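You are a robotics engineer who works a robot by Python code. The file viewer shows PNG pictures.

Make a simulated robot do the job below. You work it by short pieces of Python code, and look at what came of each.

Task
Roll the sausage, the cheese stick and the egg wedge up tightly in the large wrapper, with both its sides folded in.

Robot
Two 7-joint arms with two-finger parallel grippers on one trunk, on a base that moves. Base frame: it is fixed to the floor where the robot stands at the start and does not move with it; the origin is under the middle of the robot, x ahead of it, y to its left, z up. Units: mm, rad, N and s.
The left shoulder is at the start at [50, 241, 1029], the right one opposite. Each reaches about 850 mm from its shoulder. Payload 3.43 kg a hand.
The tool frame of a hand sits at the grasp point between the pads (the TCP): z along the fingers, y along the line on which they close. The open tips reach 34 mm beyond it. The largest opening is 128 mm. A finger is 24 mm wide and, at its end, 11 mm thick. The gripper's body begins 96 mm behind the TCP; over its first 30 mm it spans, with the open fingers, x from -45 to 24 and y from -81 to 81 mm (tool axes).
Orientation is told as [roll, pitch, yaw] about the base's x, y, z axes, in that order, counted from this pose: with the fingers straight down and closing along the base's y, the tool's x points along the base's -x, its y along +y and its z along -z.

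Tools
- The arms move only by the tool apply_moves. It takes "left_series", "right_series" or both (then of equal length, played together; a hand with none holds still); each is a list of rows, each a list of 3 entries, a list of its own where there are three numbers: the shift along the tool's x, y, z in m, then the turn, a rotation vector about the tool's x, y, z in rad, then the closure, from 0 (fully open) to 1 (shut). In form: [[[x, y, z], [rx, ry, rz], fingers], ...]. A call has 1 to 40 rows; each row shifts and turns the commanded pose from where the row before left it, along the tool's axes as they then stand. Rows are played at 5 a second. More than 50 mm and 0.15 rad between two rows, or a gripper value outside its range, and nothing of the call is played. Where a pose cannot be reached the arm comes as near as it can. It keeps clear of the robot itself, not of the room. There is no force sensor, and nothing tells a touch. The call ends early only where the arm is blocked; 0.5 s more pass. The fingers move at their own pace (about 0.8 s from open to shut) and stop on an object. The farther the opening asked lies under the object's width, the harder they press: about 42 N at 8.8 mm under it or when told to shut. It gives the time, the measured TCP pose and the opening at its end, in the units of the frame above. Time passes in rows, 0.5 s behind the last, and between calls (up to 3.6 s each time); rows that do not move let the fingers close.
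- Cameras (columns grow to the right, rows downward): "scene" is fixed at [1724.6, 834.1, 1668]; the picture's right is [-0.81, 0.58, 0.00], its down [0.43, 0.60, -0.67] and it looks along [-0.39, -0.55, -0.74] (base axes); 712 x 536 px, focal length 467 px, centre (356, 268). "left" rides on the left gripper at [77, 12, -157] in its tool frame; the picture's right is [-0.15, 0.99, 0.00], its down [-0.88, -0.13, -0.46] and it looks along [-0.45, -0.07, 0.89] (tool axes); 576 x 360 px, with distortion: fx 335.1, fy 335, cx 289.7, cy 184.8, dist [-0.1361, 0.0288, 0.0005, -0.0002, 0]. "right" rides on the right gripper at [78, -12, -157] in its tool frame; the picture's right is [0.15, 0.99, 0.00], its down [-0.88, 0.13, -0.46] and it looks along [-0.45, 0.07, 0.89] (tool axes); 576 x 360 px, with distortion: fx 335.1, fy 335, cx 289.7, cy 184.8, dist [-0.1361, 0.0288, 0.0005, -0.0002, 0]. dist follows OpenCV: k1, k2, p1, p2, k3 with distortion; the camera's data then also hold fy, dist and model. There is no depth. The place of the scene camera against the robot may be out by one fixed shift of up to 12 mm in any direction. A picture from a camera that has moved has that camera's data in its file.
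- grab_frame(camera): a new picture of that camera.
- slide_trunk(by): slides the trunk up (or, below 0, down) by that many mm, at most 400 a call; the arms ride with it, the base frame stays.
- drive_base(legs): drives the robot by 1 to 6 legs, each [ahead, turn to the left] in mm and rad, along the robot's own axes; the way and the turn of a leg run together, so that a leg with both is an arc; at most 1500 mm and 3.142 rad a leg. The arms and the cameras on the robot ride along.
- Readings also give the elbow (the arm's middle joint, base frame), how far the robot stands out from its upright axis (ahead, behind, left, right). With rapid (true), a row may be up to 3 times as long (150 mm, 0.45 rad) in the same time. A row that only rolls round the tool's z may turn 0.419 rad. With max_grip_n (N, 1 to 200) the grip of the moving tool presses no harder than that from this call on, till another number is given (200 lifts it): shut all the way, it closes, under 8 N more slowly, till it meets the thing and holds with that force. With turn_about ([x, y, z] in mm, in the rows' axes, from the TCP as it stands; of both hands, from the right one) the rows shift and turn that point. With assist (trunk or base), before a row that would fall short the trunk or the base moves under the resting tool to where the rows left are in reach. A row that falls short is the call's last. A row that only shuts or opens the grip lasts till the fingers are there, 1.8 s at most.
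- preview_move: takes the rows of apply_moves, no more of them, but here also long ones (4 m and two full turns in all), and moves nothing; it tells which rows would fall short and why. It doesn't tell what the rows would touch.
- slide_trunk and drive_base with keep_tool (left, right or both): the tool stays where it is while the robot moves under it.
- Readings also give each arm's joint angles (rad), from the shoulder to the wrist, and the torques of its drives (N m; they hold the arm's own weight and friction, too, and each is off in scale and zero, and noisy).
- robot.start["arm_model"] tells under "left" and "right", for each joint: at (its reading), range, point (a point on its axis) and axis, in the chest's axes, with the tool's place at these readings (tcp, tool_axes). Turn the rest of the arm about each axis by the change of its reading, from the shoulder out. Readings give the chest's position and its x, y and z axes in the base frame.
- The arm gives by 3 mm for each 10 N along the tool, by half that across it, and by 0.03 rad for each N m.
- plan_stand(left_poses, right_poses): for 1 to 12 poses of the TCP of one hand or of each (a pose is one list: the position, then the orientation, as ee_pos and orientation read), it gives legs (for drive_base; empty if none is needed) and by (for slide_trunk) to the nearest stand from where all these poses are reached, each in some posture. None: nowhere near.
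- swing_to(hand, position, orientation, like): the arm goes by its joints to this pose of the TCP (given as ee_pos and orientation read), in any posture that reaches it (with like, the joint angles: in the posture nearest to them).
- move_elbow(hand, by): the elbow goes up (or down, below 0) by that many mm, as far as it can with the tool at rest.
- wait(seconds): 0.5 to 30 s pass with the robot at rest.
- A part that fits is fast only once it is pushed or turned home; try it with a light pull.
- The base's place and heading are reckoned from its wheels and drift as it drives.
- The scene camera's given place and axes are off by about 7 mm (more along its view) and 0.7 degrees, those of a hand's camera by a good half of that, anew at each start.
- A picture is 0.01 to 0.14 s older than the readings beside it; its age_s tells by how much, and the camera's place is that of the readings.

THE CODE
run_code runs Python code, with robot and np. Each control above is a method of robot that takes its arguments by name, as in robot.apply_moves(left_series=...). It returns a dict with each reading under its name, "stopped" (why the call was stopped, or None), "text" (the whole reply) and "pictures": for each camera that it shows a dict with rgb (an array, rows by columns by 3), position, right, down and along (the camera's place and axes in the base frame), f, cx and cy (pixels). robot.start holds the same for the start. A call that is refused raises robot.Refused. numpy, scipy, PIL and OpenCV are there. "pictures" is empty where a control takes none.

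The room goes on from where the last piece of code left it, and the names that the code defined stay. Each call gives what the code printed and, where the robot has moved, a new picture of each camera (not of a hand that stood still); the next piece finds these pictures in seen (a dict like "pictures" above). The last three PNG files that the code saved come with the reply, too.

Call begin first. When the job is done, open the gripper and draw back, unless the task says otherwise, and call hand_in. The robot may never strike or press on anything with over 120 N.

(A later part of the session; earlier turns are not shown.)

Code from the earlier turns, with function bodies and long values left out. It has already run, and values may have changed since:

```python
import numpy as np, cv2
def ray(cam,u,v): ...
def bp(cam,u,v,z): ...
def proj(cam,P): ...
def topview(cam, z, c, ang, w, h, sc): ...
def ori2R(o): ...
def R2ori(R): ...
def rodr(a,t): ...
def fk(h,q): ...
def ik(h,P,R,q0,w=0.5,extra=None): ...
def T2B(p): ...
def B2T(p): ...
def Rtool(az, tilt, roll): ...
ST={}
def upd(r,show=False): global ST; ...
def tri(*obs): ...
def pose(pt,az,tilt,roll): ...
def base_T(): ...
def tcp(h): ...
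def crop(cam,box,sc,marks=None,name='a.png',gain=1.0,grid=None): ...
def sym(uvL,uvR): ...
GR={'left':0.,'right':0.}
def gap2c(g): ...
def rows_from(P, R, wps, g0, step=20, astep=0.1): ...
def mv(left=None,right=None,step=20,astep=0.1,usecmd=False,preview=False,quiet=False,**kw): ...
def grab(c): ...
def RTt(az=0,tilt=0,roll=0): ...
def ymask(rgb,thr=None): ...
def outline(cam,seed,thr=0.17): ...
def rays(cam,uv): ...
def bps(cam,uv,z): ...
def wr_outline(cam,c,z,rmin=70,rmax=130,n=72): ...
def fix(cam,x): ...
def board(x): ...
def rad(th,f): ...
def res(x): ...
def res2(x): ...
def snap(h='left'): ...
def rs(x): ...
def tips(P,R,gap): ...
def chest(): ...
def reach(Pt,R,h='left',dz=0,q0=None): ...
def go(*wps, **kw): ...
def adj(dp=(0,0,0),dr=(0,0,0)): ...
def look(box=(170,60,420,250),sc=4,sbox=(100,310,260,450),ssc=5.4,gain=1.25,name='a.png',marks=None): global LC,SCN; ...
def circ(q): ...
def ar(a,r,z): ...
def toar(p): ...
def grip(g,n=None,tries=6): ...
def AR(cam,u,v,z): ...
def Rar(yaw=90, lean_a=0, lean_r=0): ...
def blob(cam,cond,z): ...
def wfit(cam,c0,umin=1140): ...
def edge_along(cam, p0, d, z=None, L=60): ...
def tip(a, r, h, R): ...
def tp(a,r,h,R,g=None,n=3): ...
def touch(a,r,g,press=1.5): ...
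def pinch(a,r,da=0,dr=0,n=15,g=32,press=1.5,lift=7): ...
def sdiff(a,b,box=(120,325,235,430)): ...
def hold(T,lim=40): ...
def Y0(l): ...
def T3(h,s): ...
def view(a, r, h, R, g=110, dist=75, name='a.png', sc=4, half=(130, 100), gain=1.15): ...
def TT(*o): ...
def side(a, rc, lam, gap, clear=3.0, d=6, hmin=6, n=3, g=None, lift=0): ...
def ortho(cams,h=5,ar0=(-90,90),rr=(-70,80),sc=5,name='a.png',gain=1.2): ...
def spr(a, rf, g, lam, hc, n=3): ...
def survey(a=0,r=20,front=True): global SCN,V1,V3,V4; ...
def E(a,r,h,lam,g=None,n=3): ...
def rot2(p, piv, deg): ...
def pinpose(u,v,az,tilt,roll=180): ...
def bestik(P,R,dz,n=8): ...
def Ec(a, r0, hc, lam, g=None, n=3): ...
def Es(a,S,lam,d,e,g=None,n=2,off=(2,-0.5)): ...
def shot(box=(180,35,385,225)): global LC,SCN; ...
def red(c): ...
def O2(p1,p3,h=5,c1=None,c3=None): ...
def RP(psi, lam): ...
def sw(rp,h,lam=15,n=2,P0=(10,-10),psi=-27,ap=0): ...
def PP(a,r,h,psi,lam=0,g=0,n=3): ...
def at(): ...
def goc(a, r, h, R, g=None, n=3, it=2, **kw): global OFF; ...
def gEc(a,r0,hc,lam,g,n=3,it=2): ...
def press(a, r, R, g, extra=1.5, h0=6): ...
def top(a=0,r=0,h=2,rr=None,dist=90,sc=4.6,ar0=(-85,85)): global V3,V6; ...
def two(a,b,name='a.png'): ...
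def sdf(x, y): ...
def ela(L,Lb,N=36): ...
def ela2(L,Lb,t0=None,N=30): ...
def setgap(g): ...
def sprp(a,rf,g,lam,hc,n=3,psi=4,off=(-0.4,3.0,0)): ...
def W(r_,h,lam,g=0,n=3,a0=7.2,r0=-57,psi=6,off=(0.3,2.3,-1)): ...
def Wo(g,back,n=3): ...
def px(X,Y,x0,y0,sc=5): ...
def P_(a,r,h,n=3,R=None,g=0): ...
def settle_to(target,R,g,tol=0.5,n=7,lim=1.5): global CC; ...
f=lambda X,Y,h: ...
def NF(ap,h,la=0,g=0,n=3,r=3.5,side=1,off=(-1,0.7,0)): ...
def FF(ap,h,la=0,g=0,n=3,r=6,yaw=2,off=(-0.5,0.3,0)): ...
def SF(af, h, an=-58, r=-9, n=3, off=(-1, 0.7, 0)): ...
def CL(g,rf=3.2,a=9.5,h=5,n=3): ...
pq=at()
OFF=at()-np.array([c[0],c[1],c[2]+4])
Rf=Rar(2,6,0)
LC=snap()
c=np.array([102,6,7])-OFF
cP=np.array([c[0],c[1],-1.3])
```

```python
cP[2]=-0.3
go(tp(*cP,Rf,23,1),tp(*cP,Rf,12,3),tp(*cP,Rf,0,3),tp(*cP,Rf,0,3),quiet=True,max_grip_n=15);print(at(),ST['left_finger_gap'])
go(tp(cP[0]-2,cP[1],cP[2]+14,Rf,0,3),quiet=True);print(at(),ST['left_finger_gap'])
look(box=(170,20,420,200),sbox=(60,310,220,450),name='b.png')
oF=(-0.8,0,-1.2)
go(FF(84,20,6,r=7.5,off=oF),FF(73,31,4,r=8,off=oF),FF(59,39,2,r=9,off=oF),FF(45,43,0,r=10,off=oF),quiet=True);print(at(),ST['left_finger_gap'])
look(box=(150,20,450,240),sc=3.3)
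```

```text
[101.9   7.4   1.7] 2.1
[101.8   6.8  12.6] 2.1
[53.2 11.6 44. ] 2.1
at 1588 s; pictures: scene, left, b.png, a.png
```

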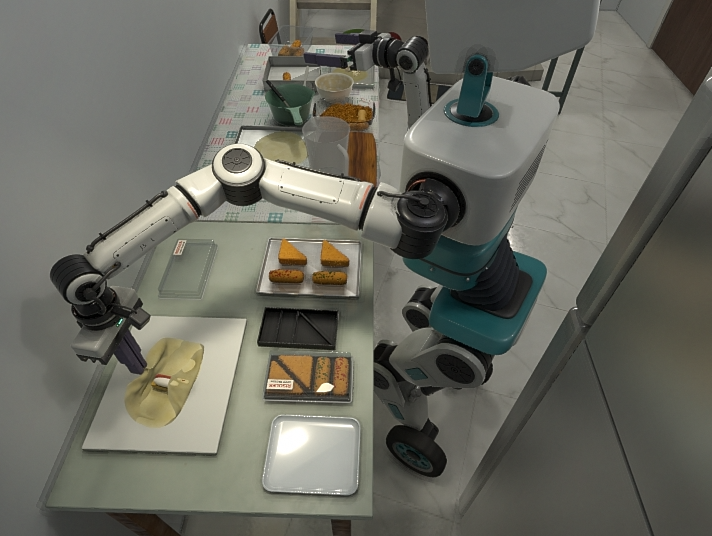

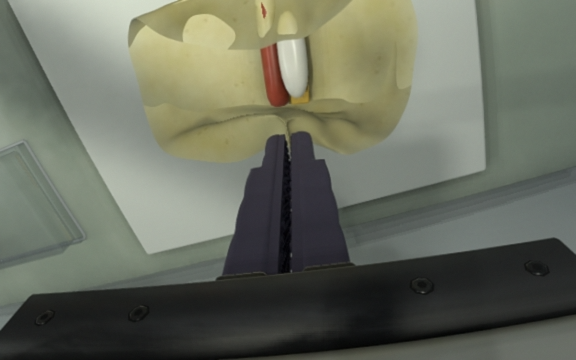

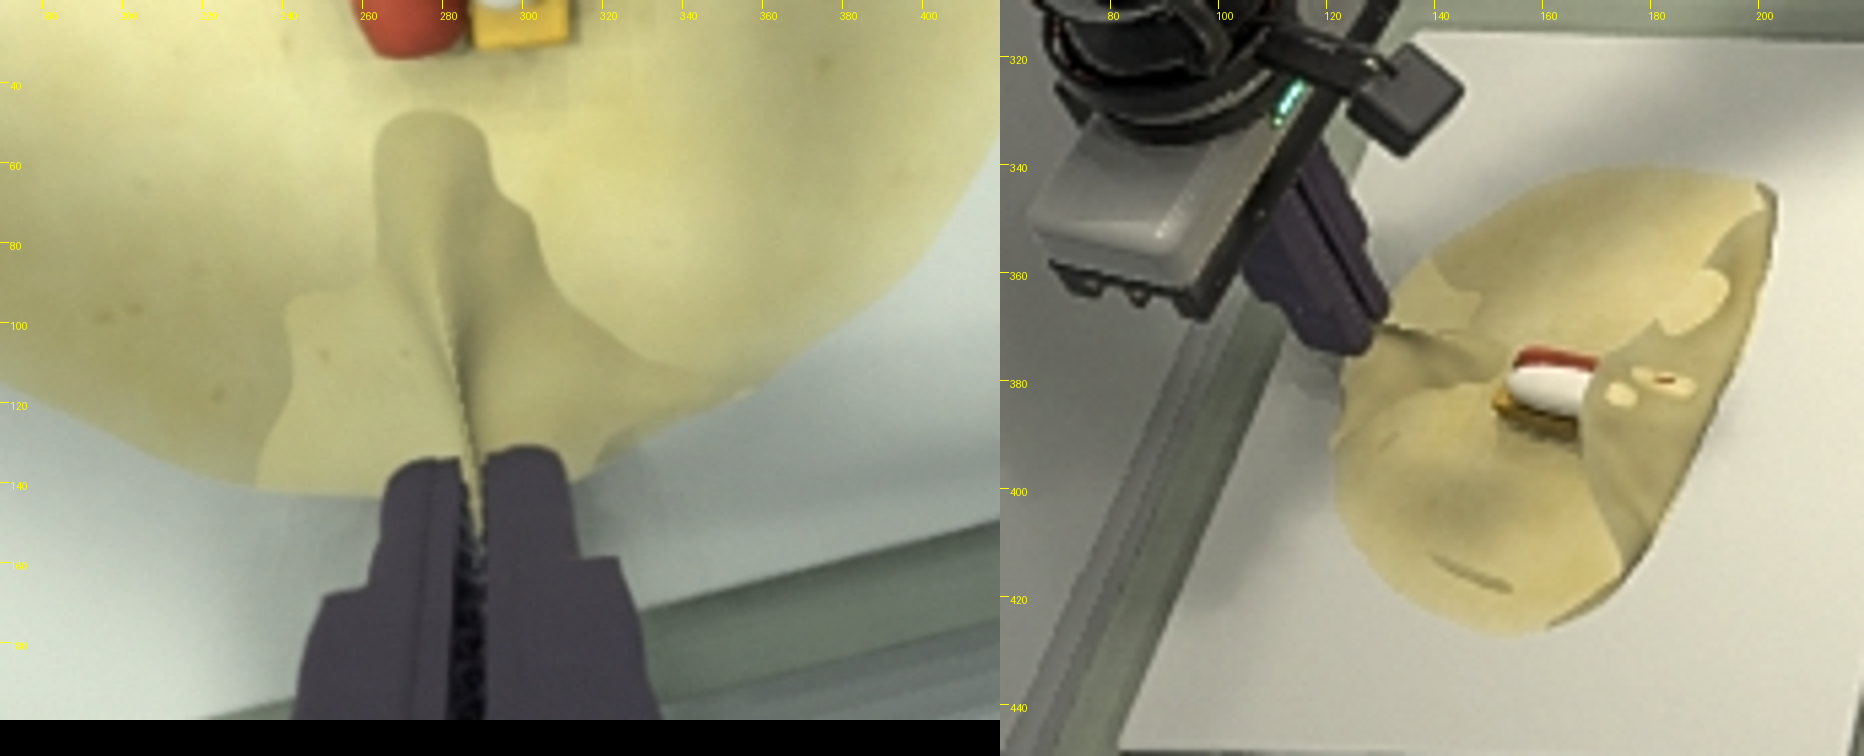

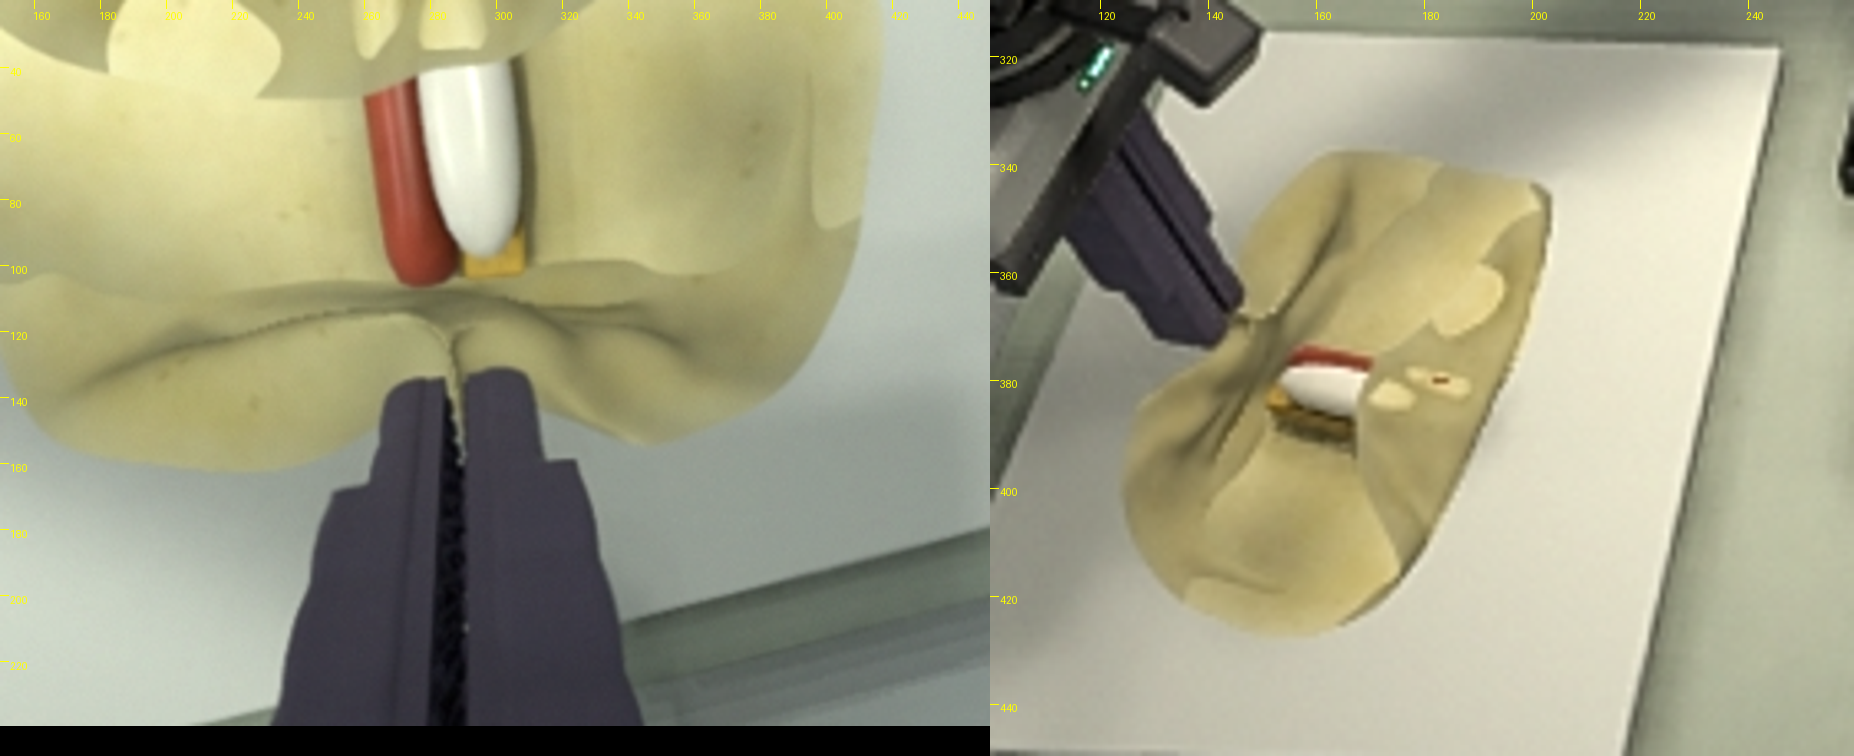

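```python
go(FF(35,48,0,r=10,off=oF),FF(24,48,2,r=11,off=oF),quiet=True);print(at(),ST['left_finger_gap'])
look(box=(150,20,450,240),sc=3.3)
```

```text
[32.  10.1 48.7] 2.1
at 1590 s; pictures: scene, left, a.png
```

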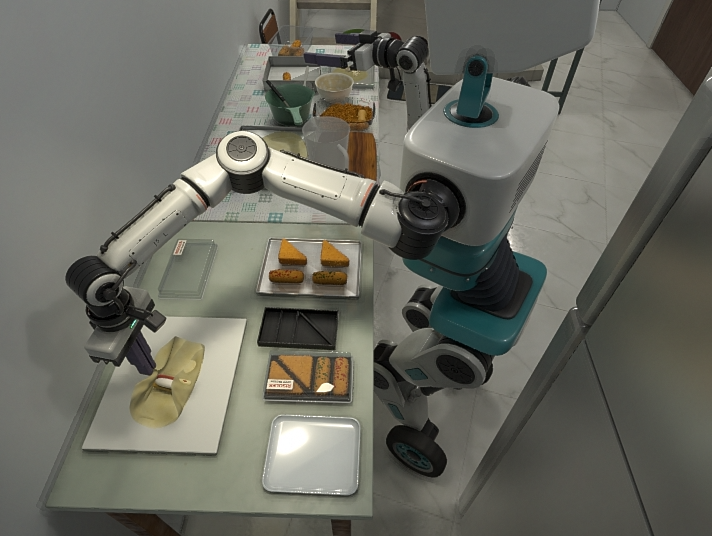

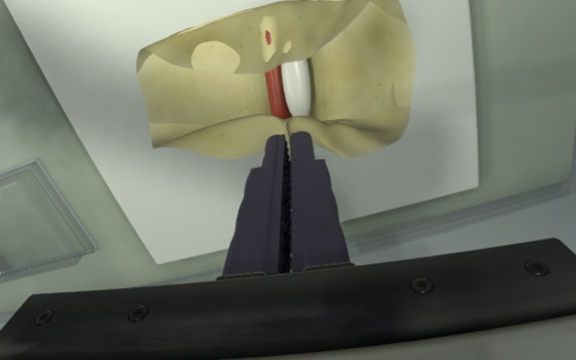

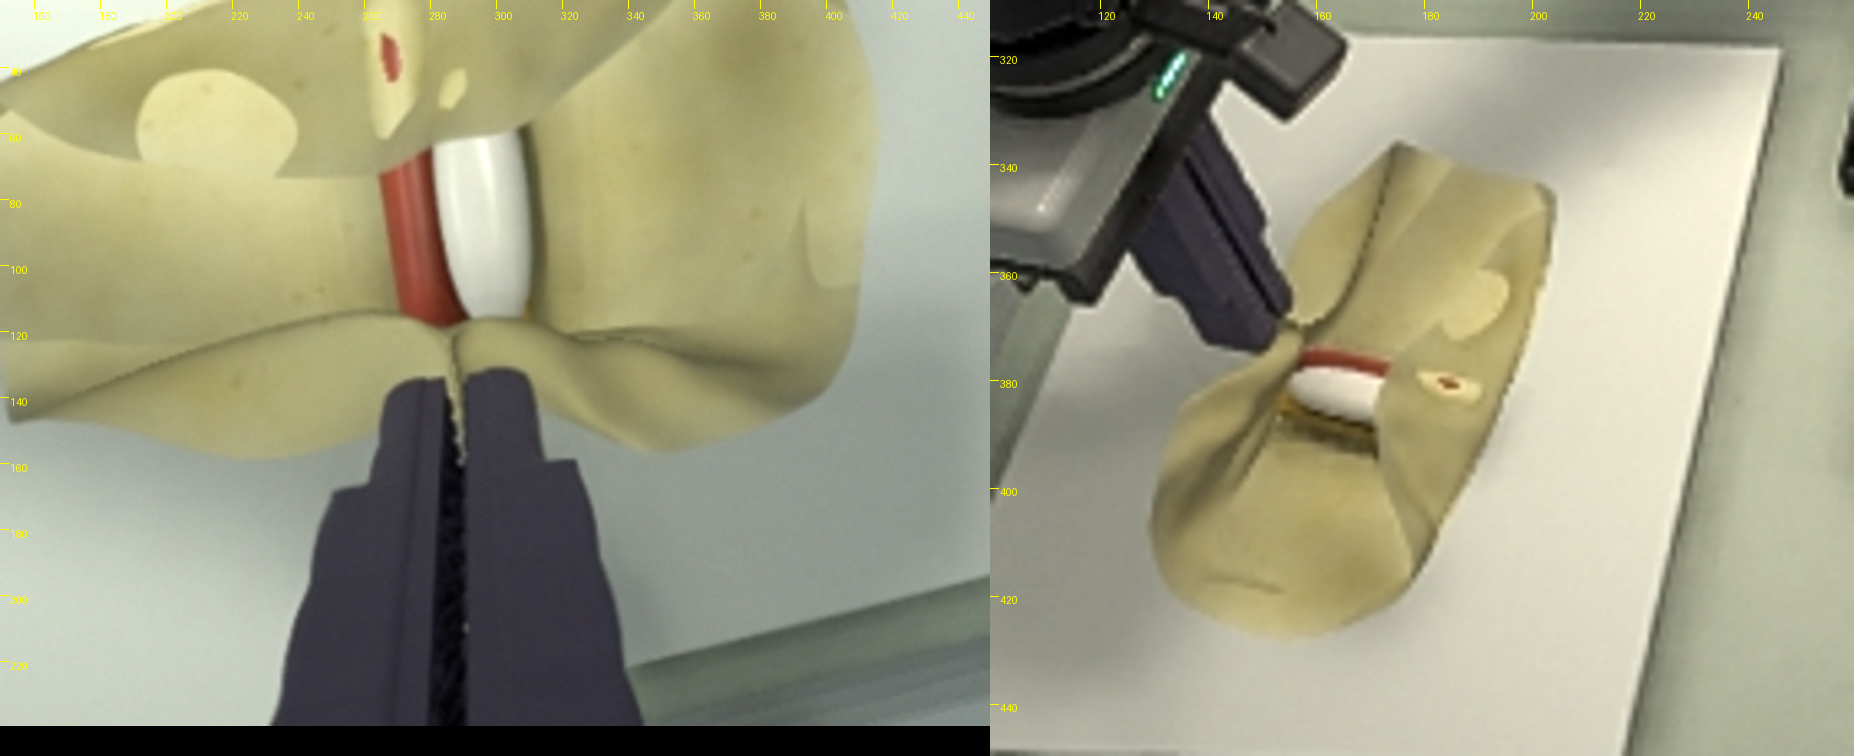

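```python
go(FF(22,48,15,r=11,off=oF),FF(20,47,30,r=11,off=oF),FF(17,46,45,r=11,off=oF),quiet=True);print(at(),ST['left_finger_gap'])
look(box=(130,10,450,200),sc=3.2)
```

```text
[21.9 11.5 50.4] 2.1
at 1592 s; pictures: scene, left, a.png
```

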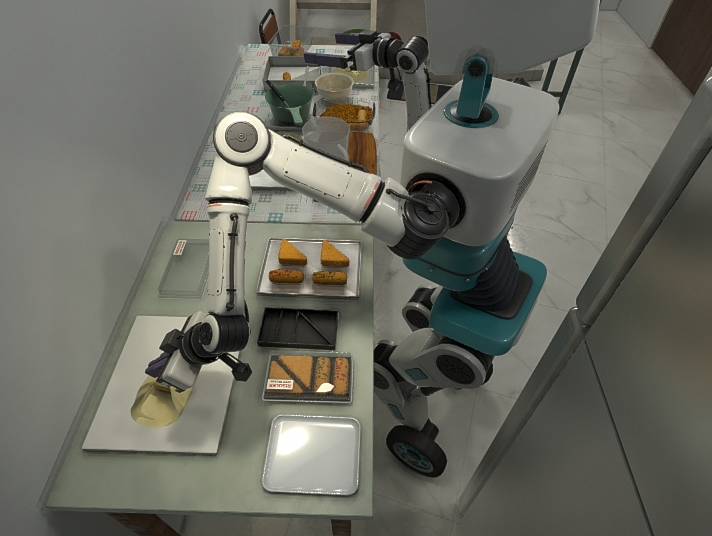

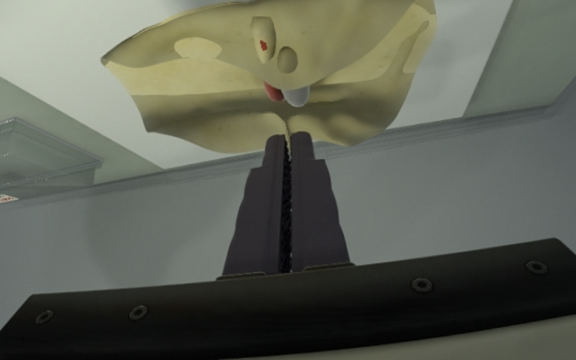

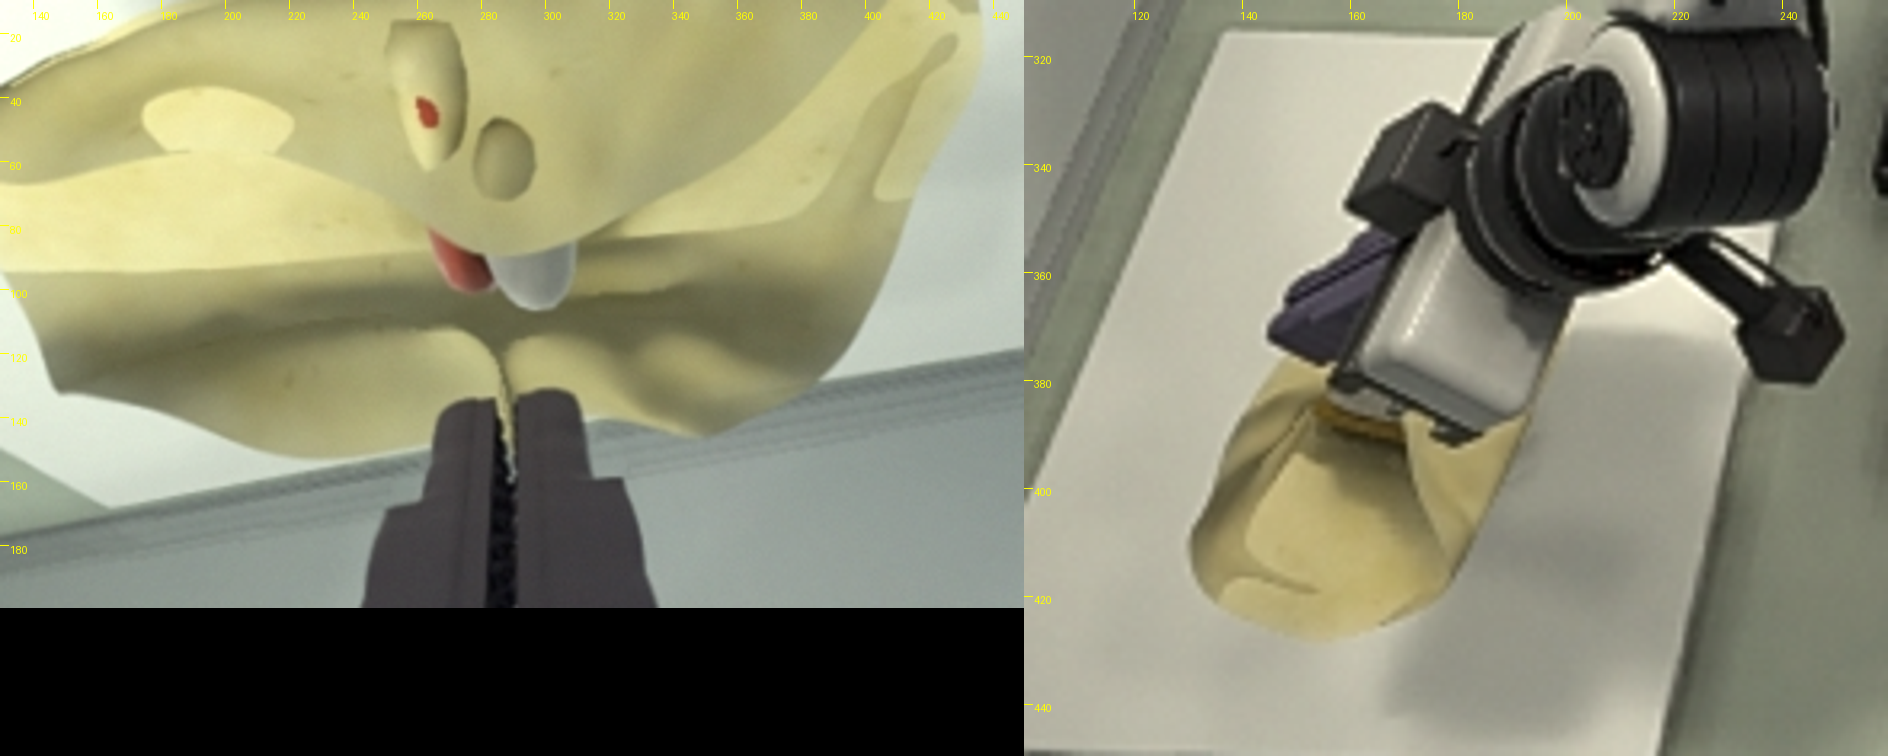

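```python
go(FF(12,45,50,r=11,off=oF),FF(7,43,55,r=11,off=oF),quiet=True);print(at(),ST['left_finger_gap'])
look(box=(110,10,460,200),sc=3.0)
```

```text
[11.5 13.3 50.1] 2.1
at 1594 s; pictures: scene, left, a.png
```

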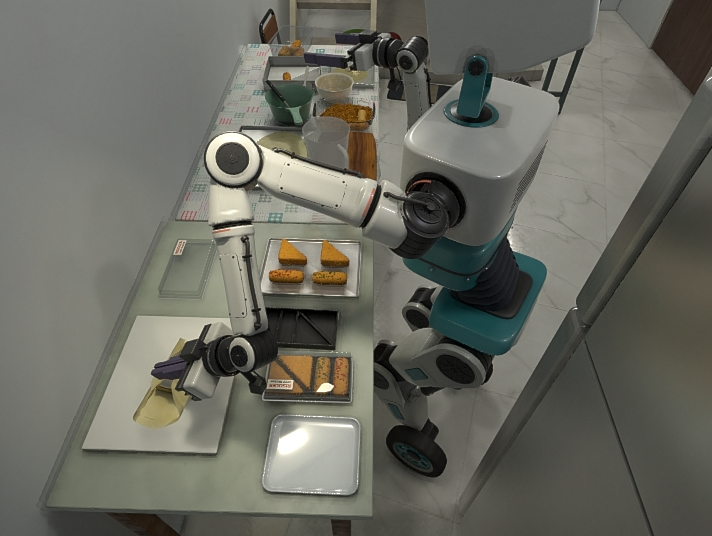

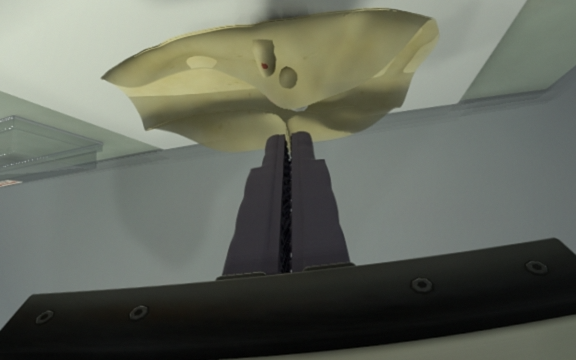

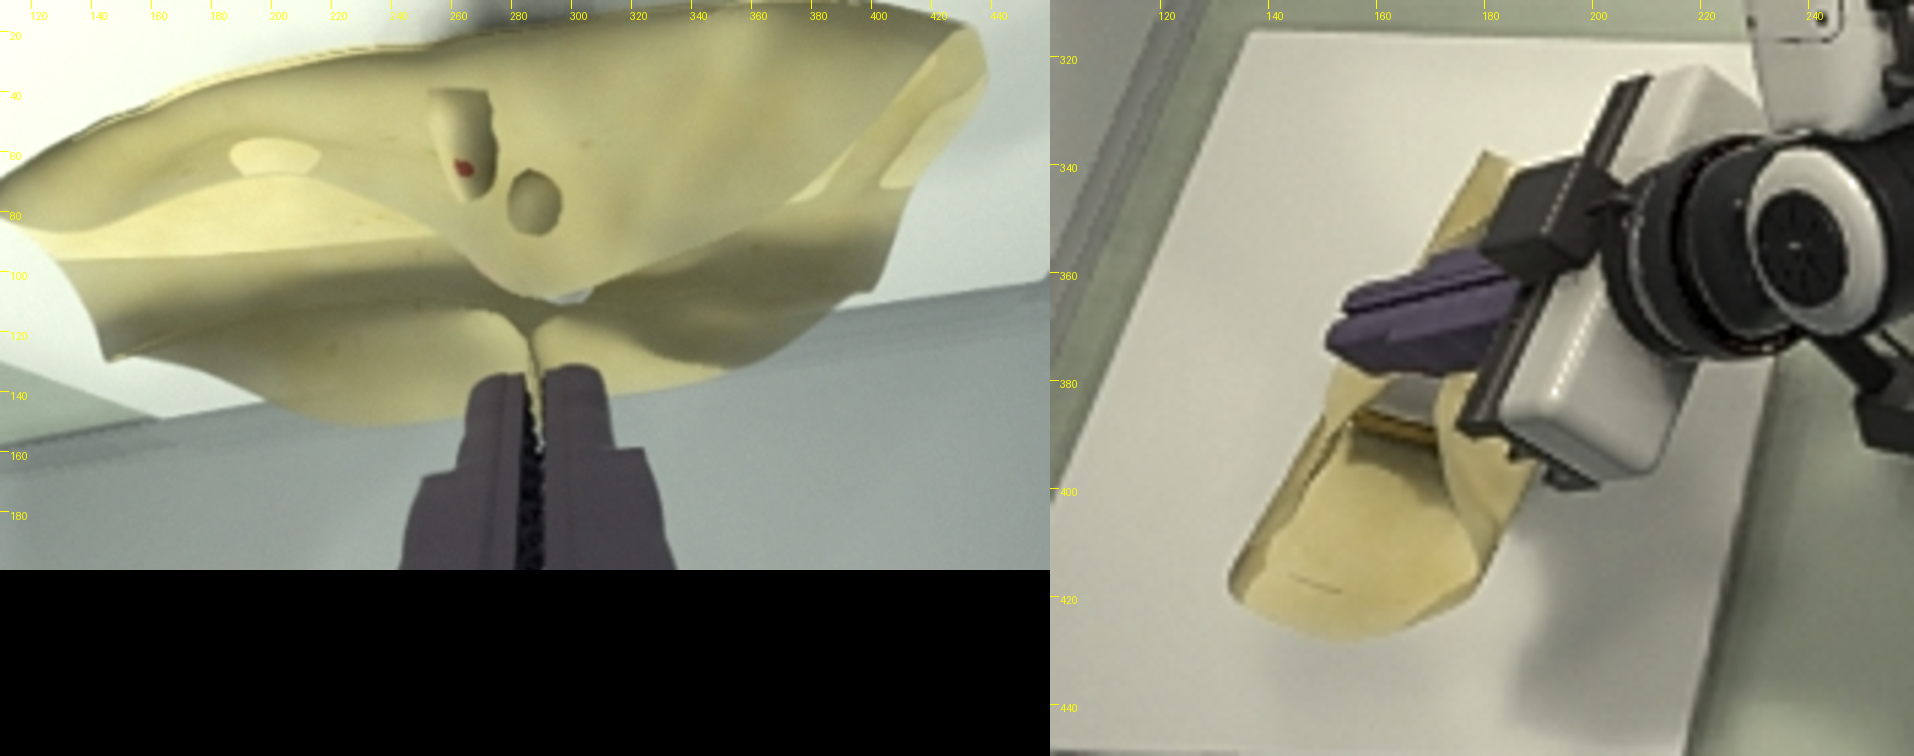

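```python
go(FF(6,43,55,r=11,g=7,off=oF),FF(2,46,55,r=11,g=14,off=oF),FF(-14,58,53,r=11,g=16,off=oF),quiet=True,max_grip_n=200);print(at(),ST['left_finger_gap'])
look(box=(110,10,460,200),sc=3.0,name='b.png')
go(FF(-15,80,30,g=30,r=11,n=4),FF(-5,90,0,g=80,r=12,n=4),quiet=True)
go(tp(0,10,95,Rar(90,0,0),110,4),quiet=True,astep=0.14)
top(0,8,h=10,rr=(-105,110),sc=4.4,ar0=(-85,85),dist=100)
```

```text
[-9.1 11.2 65.1] 16.5
at 1604 s; pictures: scene, left, b.png, a.png
```

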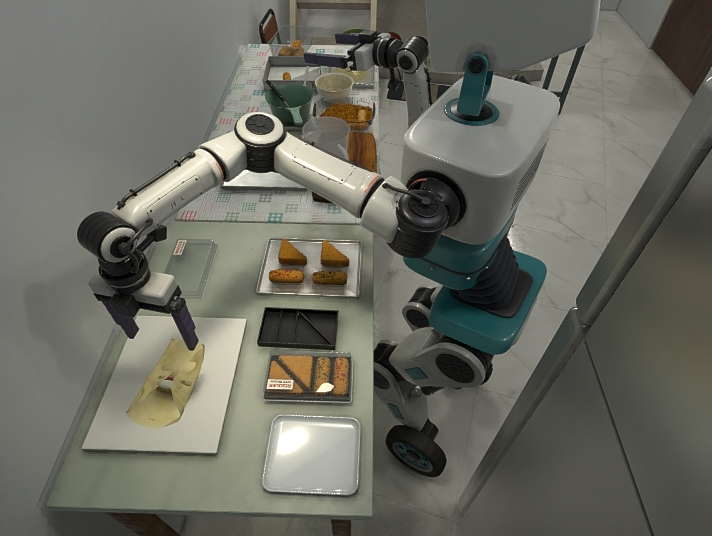

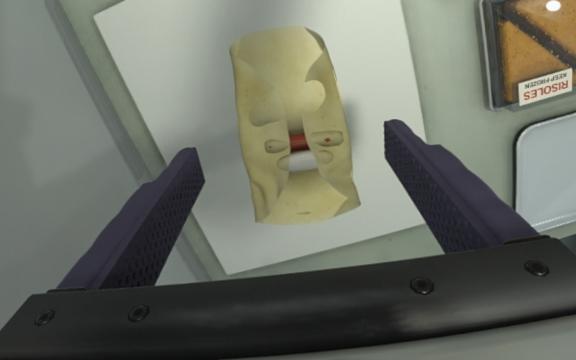

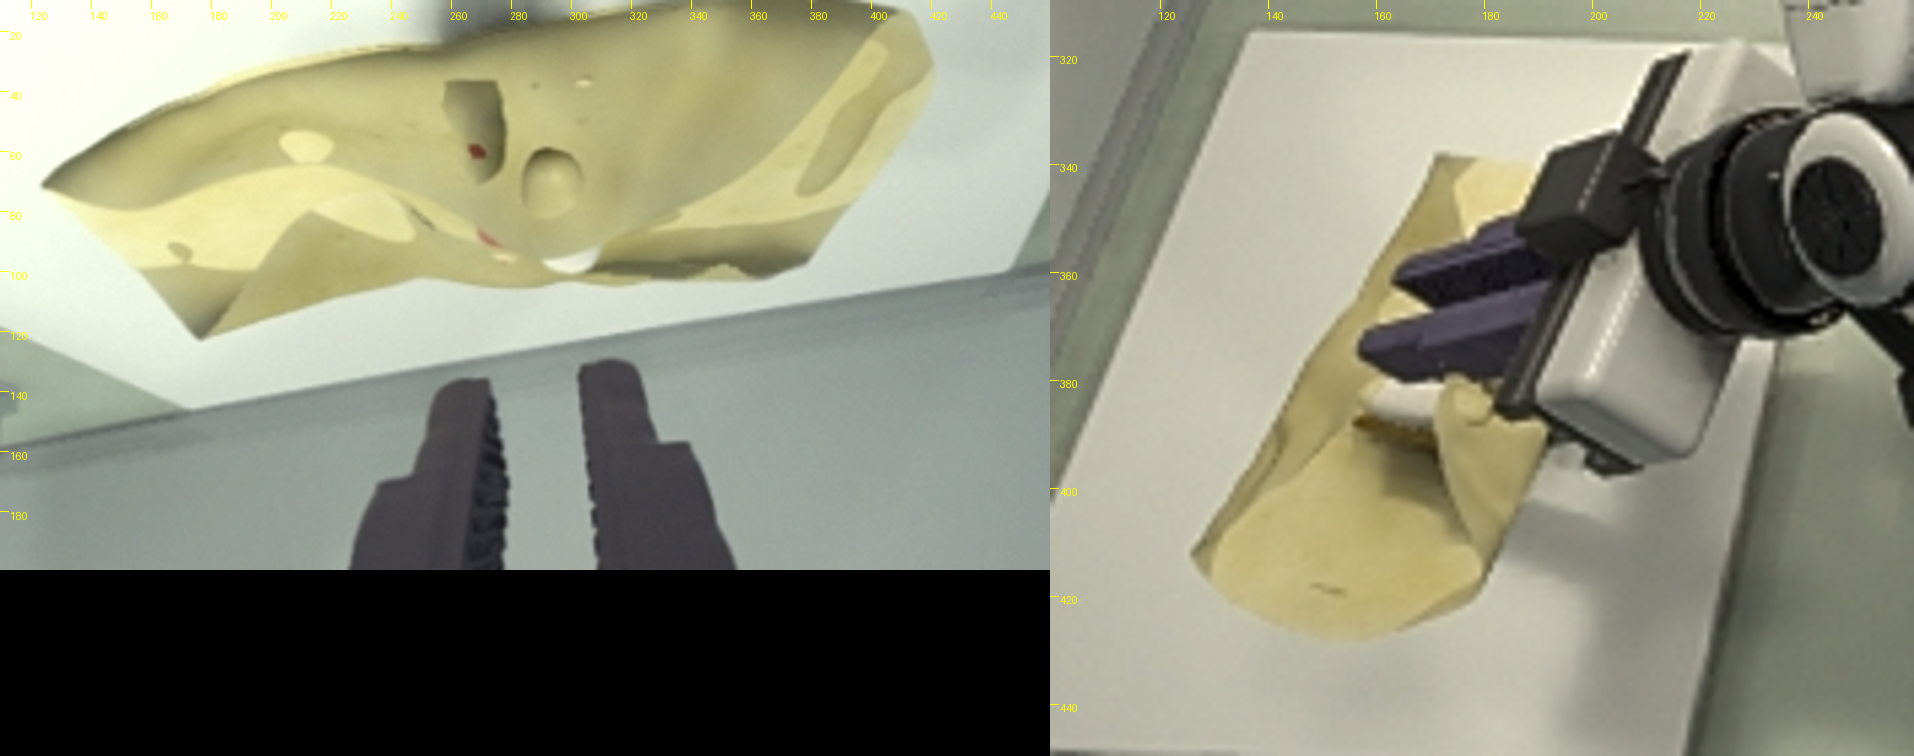

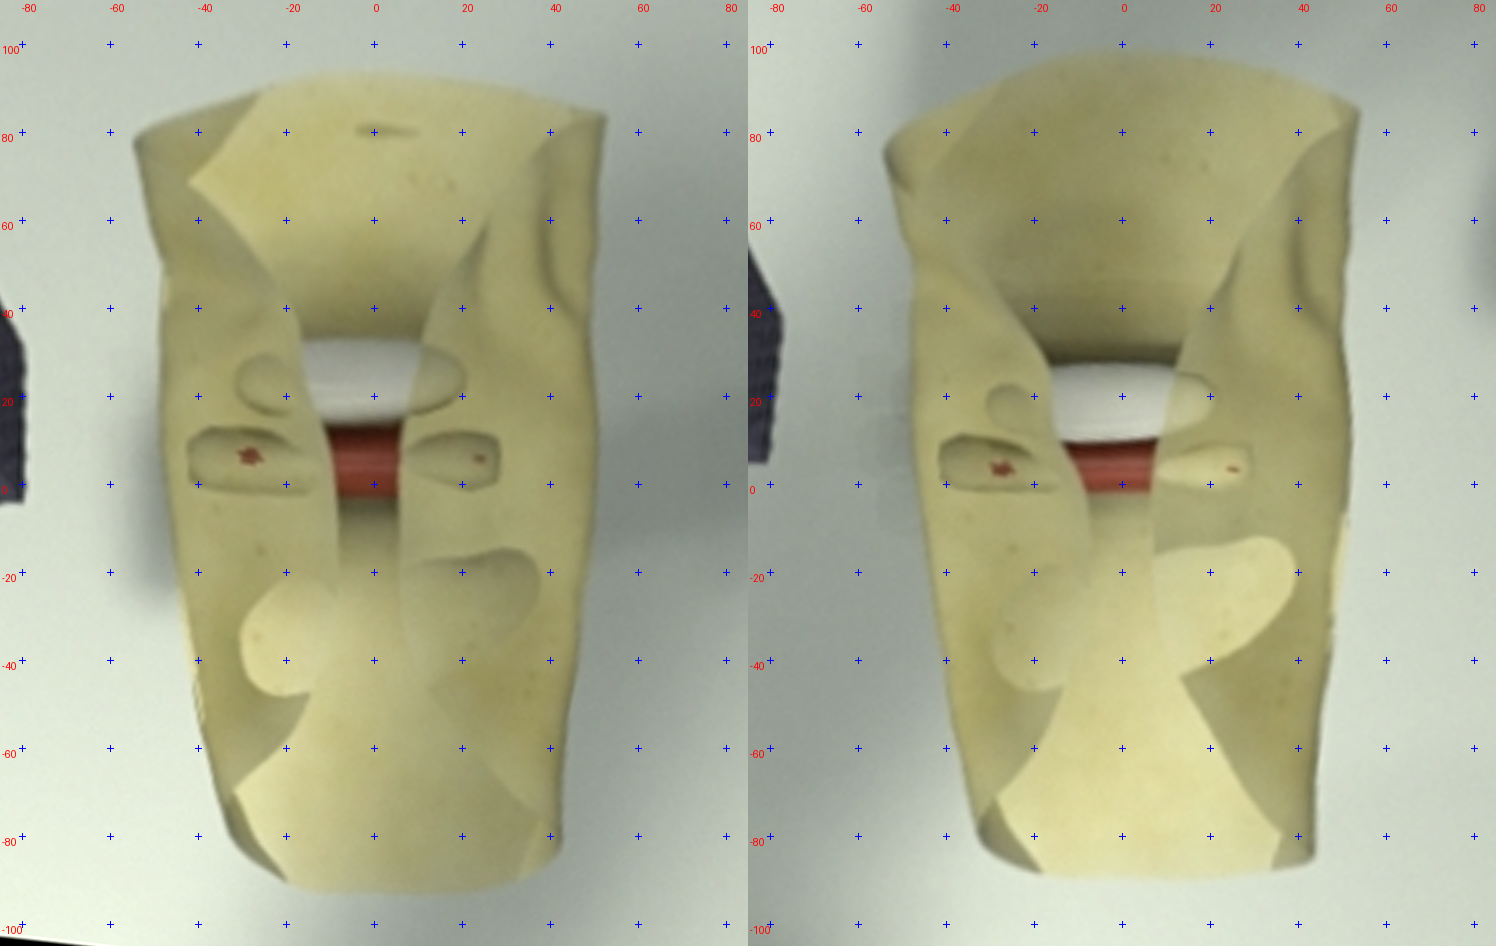

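```python
for lam in (35,45,55):
    R=Rar(90,0,lam);mv(left=[(T2B(tip(-2,5,48,R)),R,gap2c(110),6)],usecmd=True,preview=True)
Rr=Rar(90,0,5)
go(tp(-2,90,70,Rr,23,5),quiet=True)
setgap(23)
goc(-2,102.5,24,Rr,23,n=4,it=1)
LC=snap()
ortho([LC],h=1,rr=(50,125),ar0=(-70,70),sc=6,name='b.png')
look(box=(170,20,420,200),sbox=(90,330,250,470))
```

```text
6 every row is in reach
6 every row is in reach
7 every row is in reach
gap set 23.2
at [ -0.4 103.3  26.7] off [ 0.4 -0.2  0.7] gap 23.2
at 1607 s; pictures: scene, left, b.png, a.png
```

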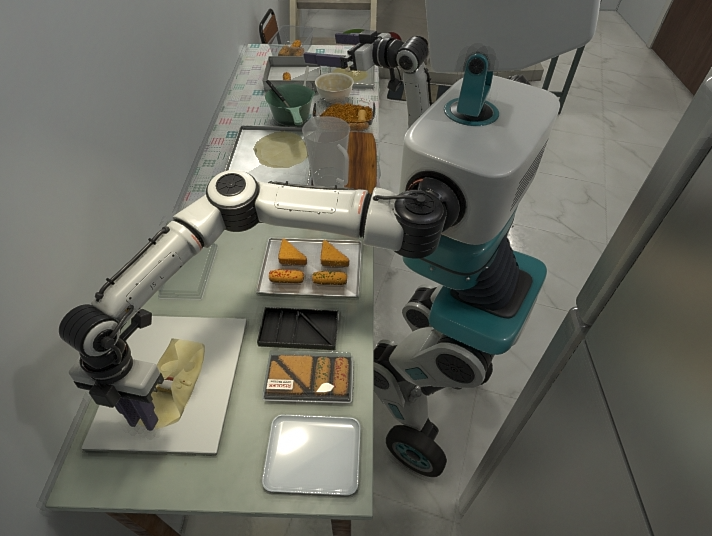

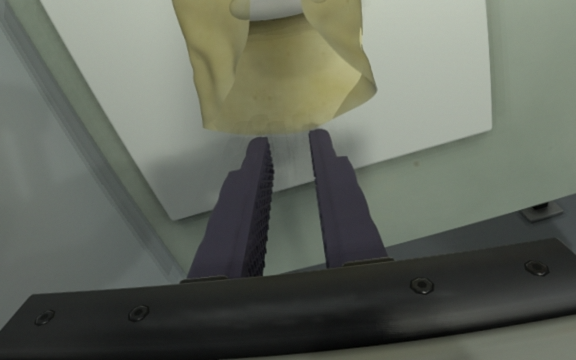

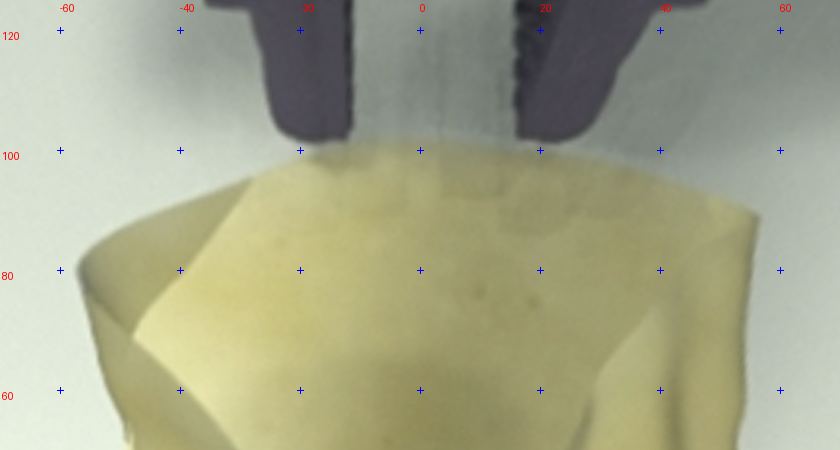

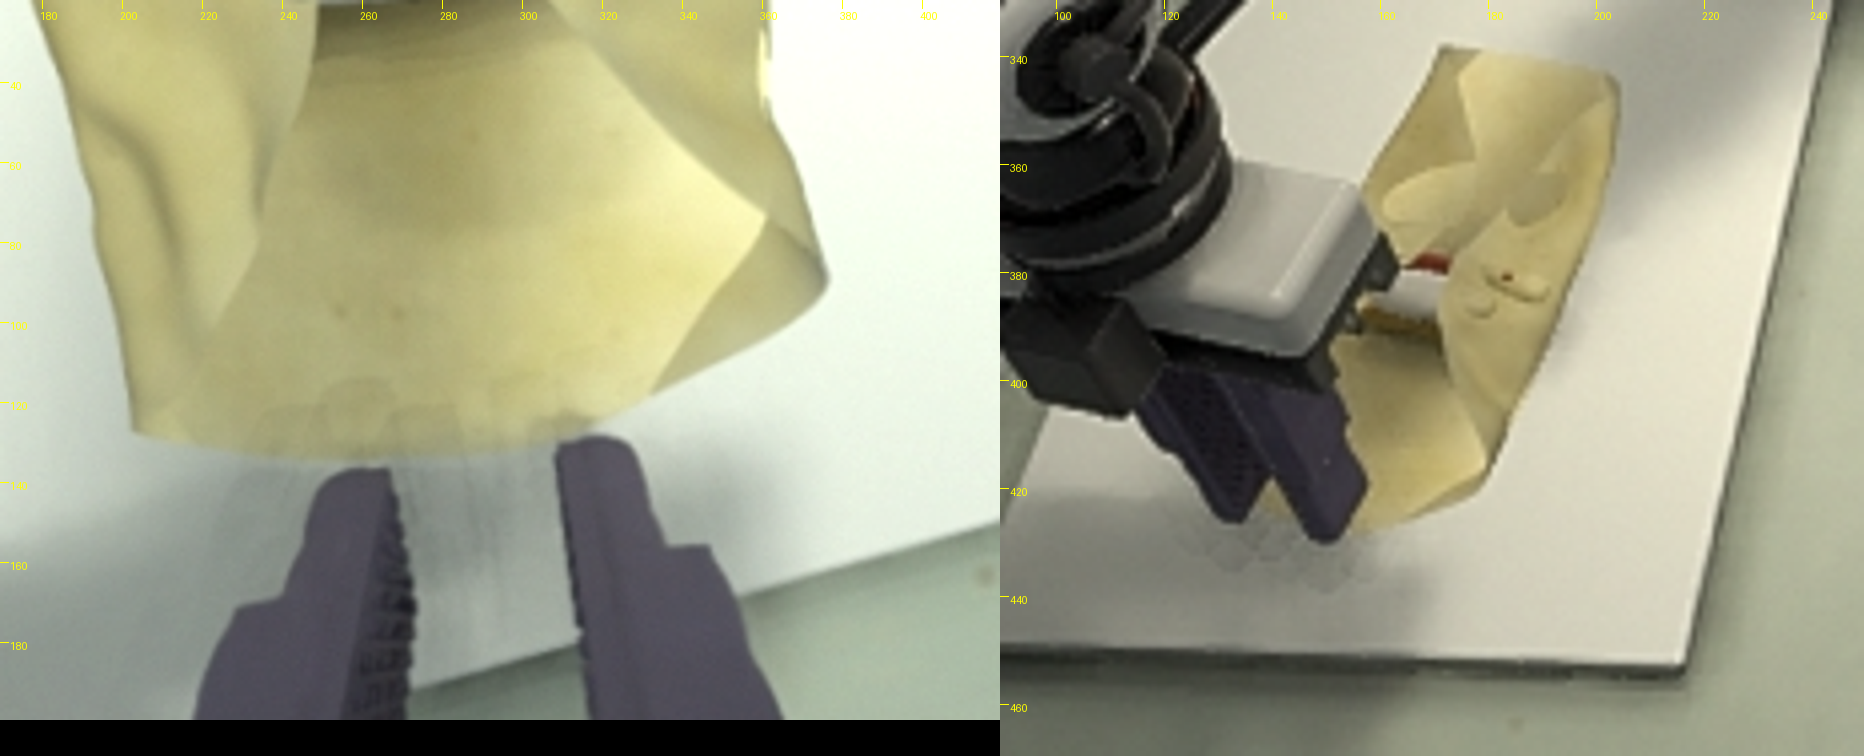

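```python
def rimpinch(a,r,R,hp=-1.0,h0=7):
    global cP
    goc(a,r,h0,R,23,n=4)
    c=np.array([a,r,h0])-OFF;oz=OFF[2]
    for hh in (3,1,hp):
        go(tp(c[0],c[1],hh-oz,R,23,2),quiet=True);print(hh,at())
    cP=np.array([c[0],c[1],hp-oz])
    go(tp(*cP,R,12,3),tp(*cP,R,0,3),tp(*cP,R,0,3),quiet=True,max_grip_n=15);print(at(),ST['left_finger_gap'])
rimpinch(0,106.3,Rr)
go(tp(cP[0],cP[1]-2,cP[2]+14,Rr,0,3),quiet=True);print(at(),ST['left_finger_gap'])
look(box=(170,0,420,180),sbox=(90,330,250,470))
```

```text
at [ -0.4 106.3   6.7] off [ 0.  -0.2  0.4] gap 23.2
3 [ -0.6 106.1   2.1]
1 [ -1.  107.1   0.6]
-1.0 [ -1.  107.1   0.4]
[ -1.  107.1   0.5] 0.0
[  0.4 104.4  13.4] 0.0
at 1615 s; pictures: scene, left, a.png
```

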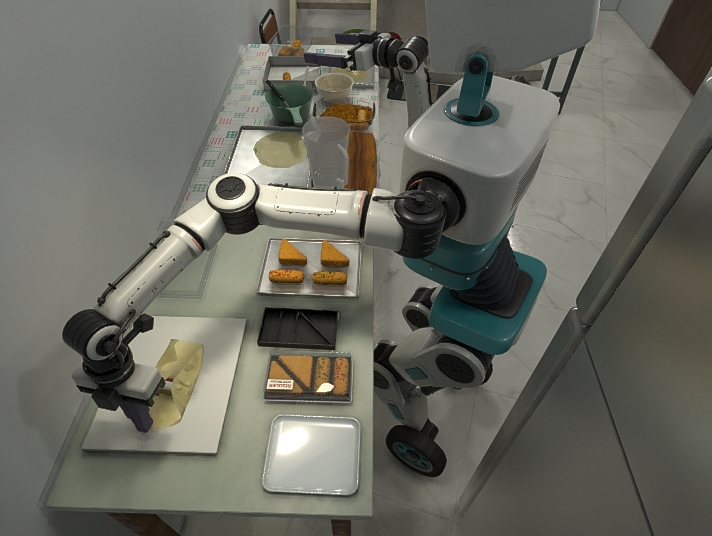

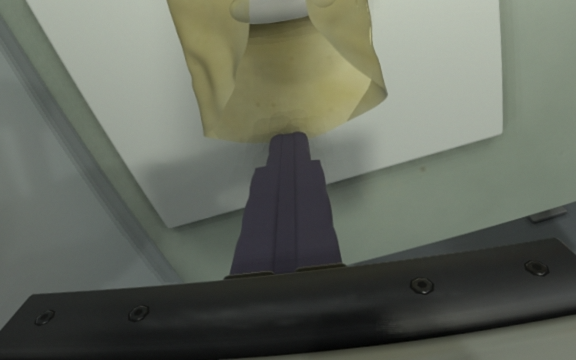

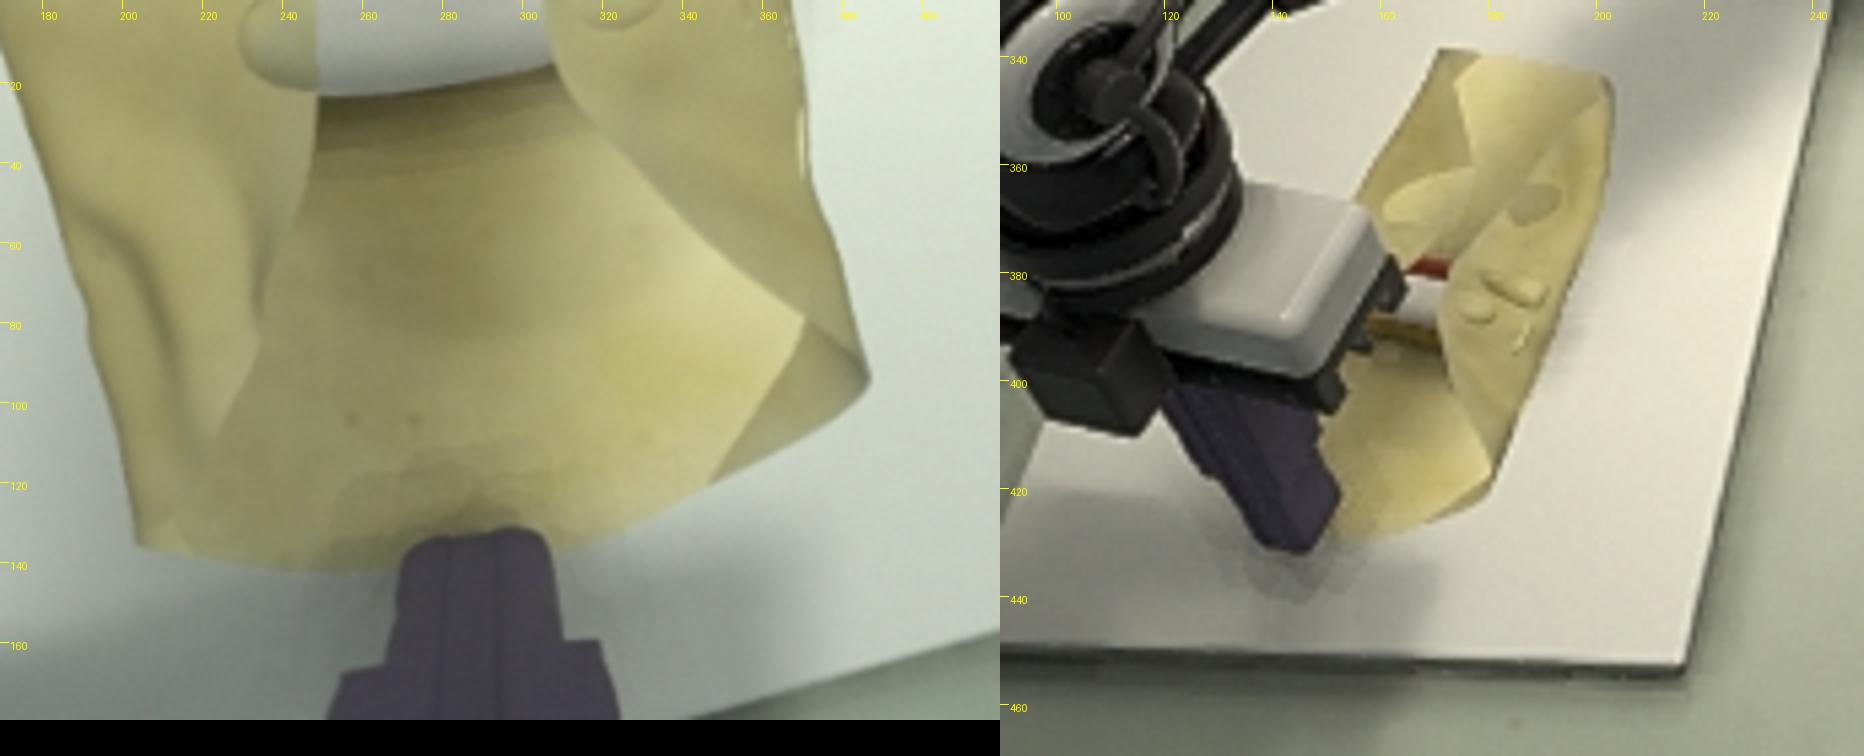

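```python
setgap(23)
goc(0,104,20,Rr,23,n=3,it=1)
LC=snap()
ortho([LC],h=1,rr=(50,125),ar0=(-70,70),sc=6,name='b.png')
goc(0,104.5,7,Rr,23,n=4)
c=np.array([0,104.5,7])-OFF;oz=OFF[2]
for hh in (3,1,-1.8):
    go(tp(c[0],c[1],hh-oz,Rr,23,2),quiet=True);print(hh,at())
cP=np.array([c[0],c[1],-1.8-oz])
look(box=(170,0,420,180),sbox=(90,330,250,470))
```

```text
gap set 23.0
at [  0.2 104.1  19. ] off [ 0.2 -0.1 -0.6] gap 23.0
at [  0.3 104.2   5.9] off [ 0.8 -0.3 -0.9] gap 23.0
3 [  0.3 104.7   3. ]
1 [ -0.5 104.5   1.6]
-1.8 [ -0.5 104.6   1.1]
at 1621 s; pictures: scene, left, b.png, a.png
```

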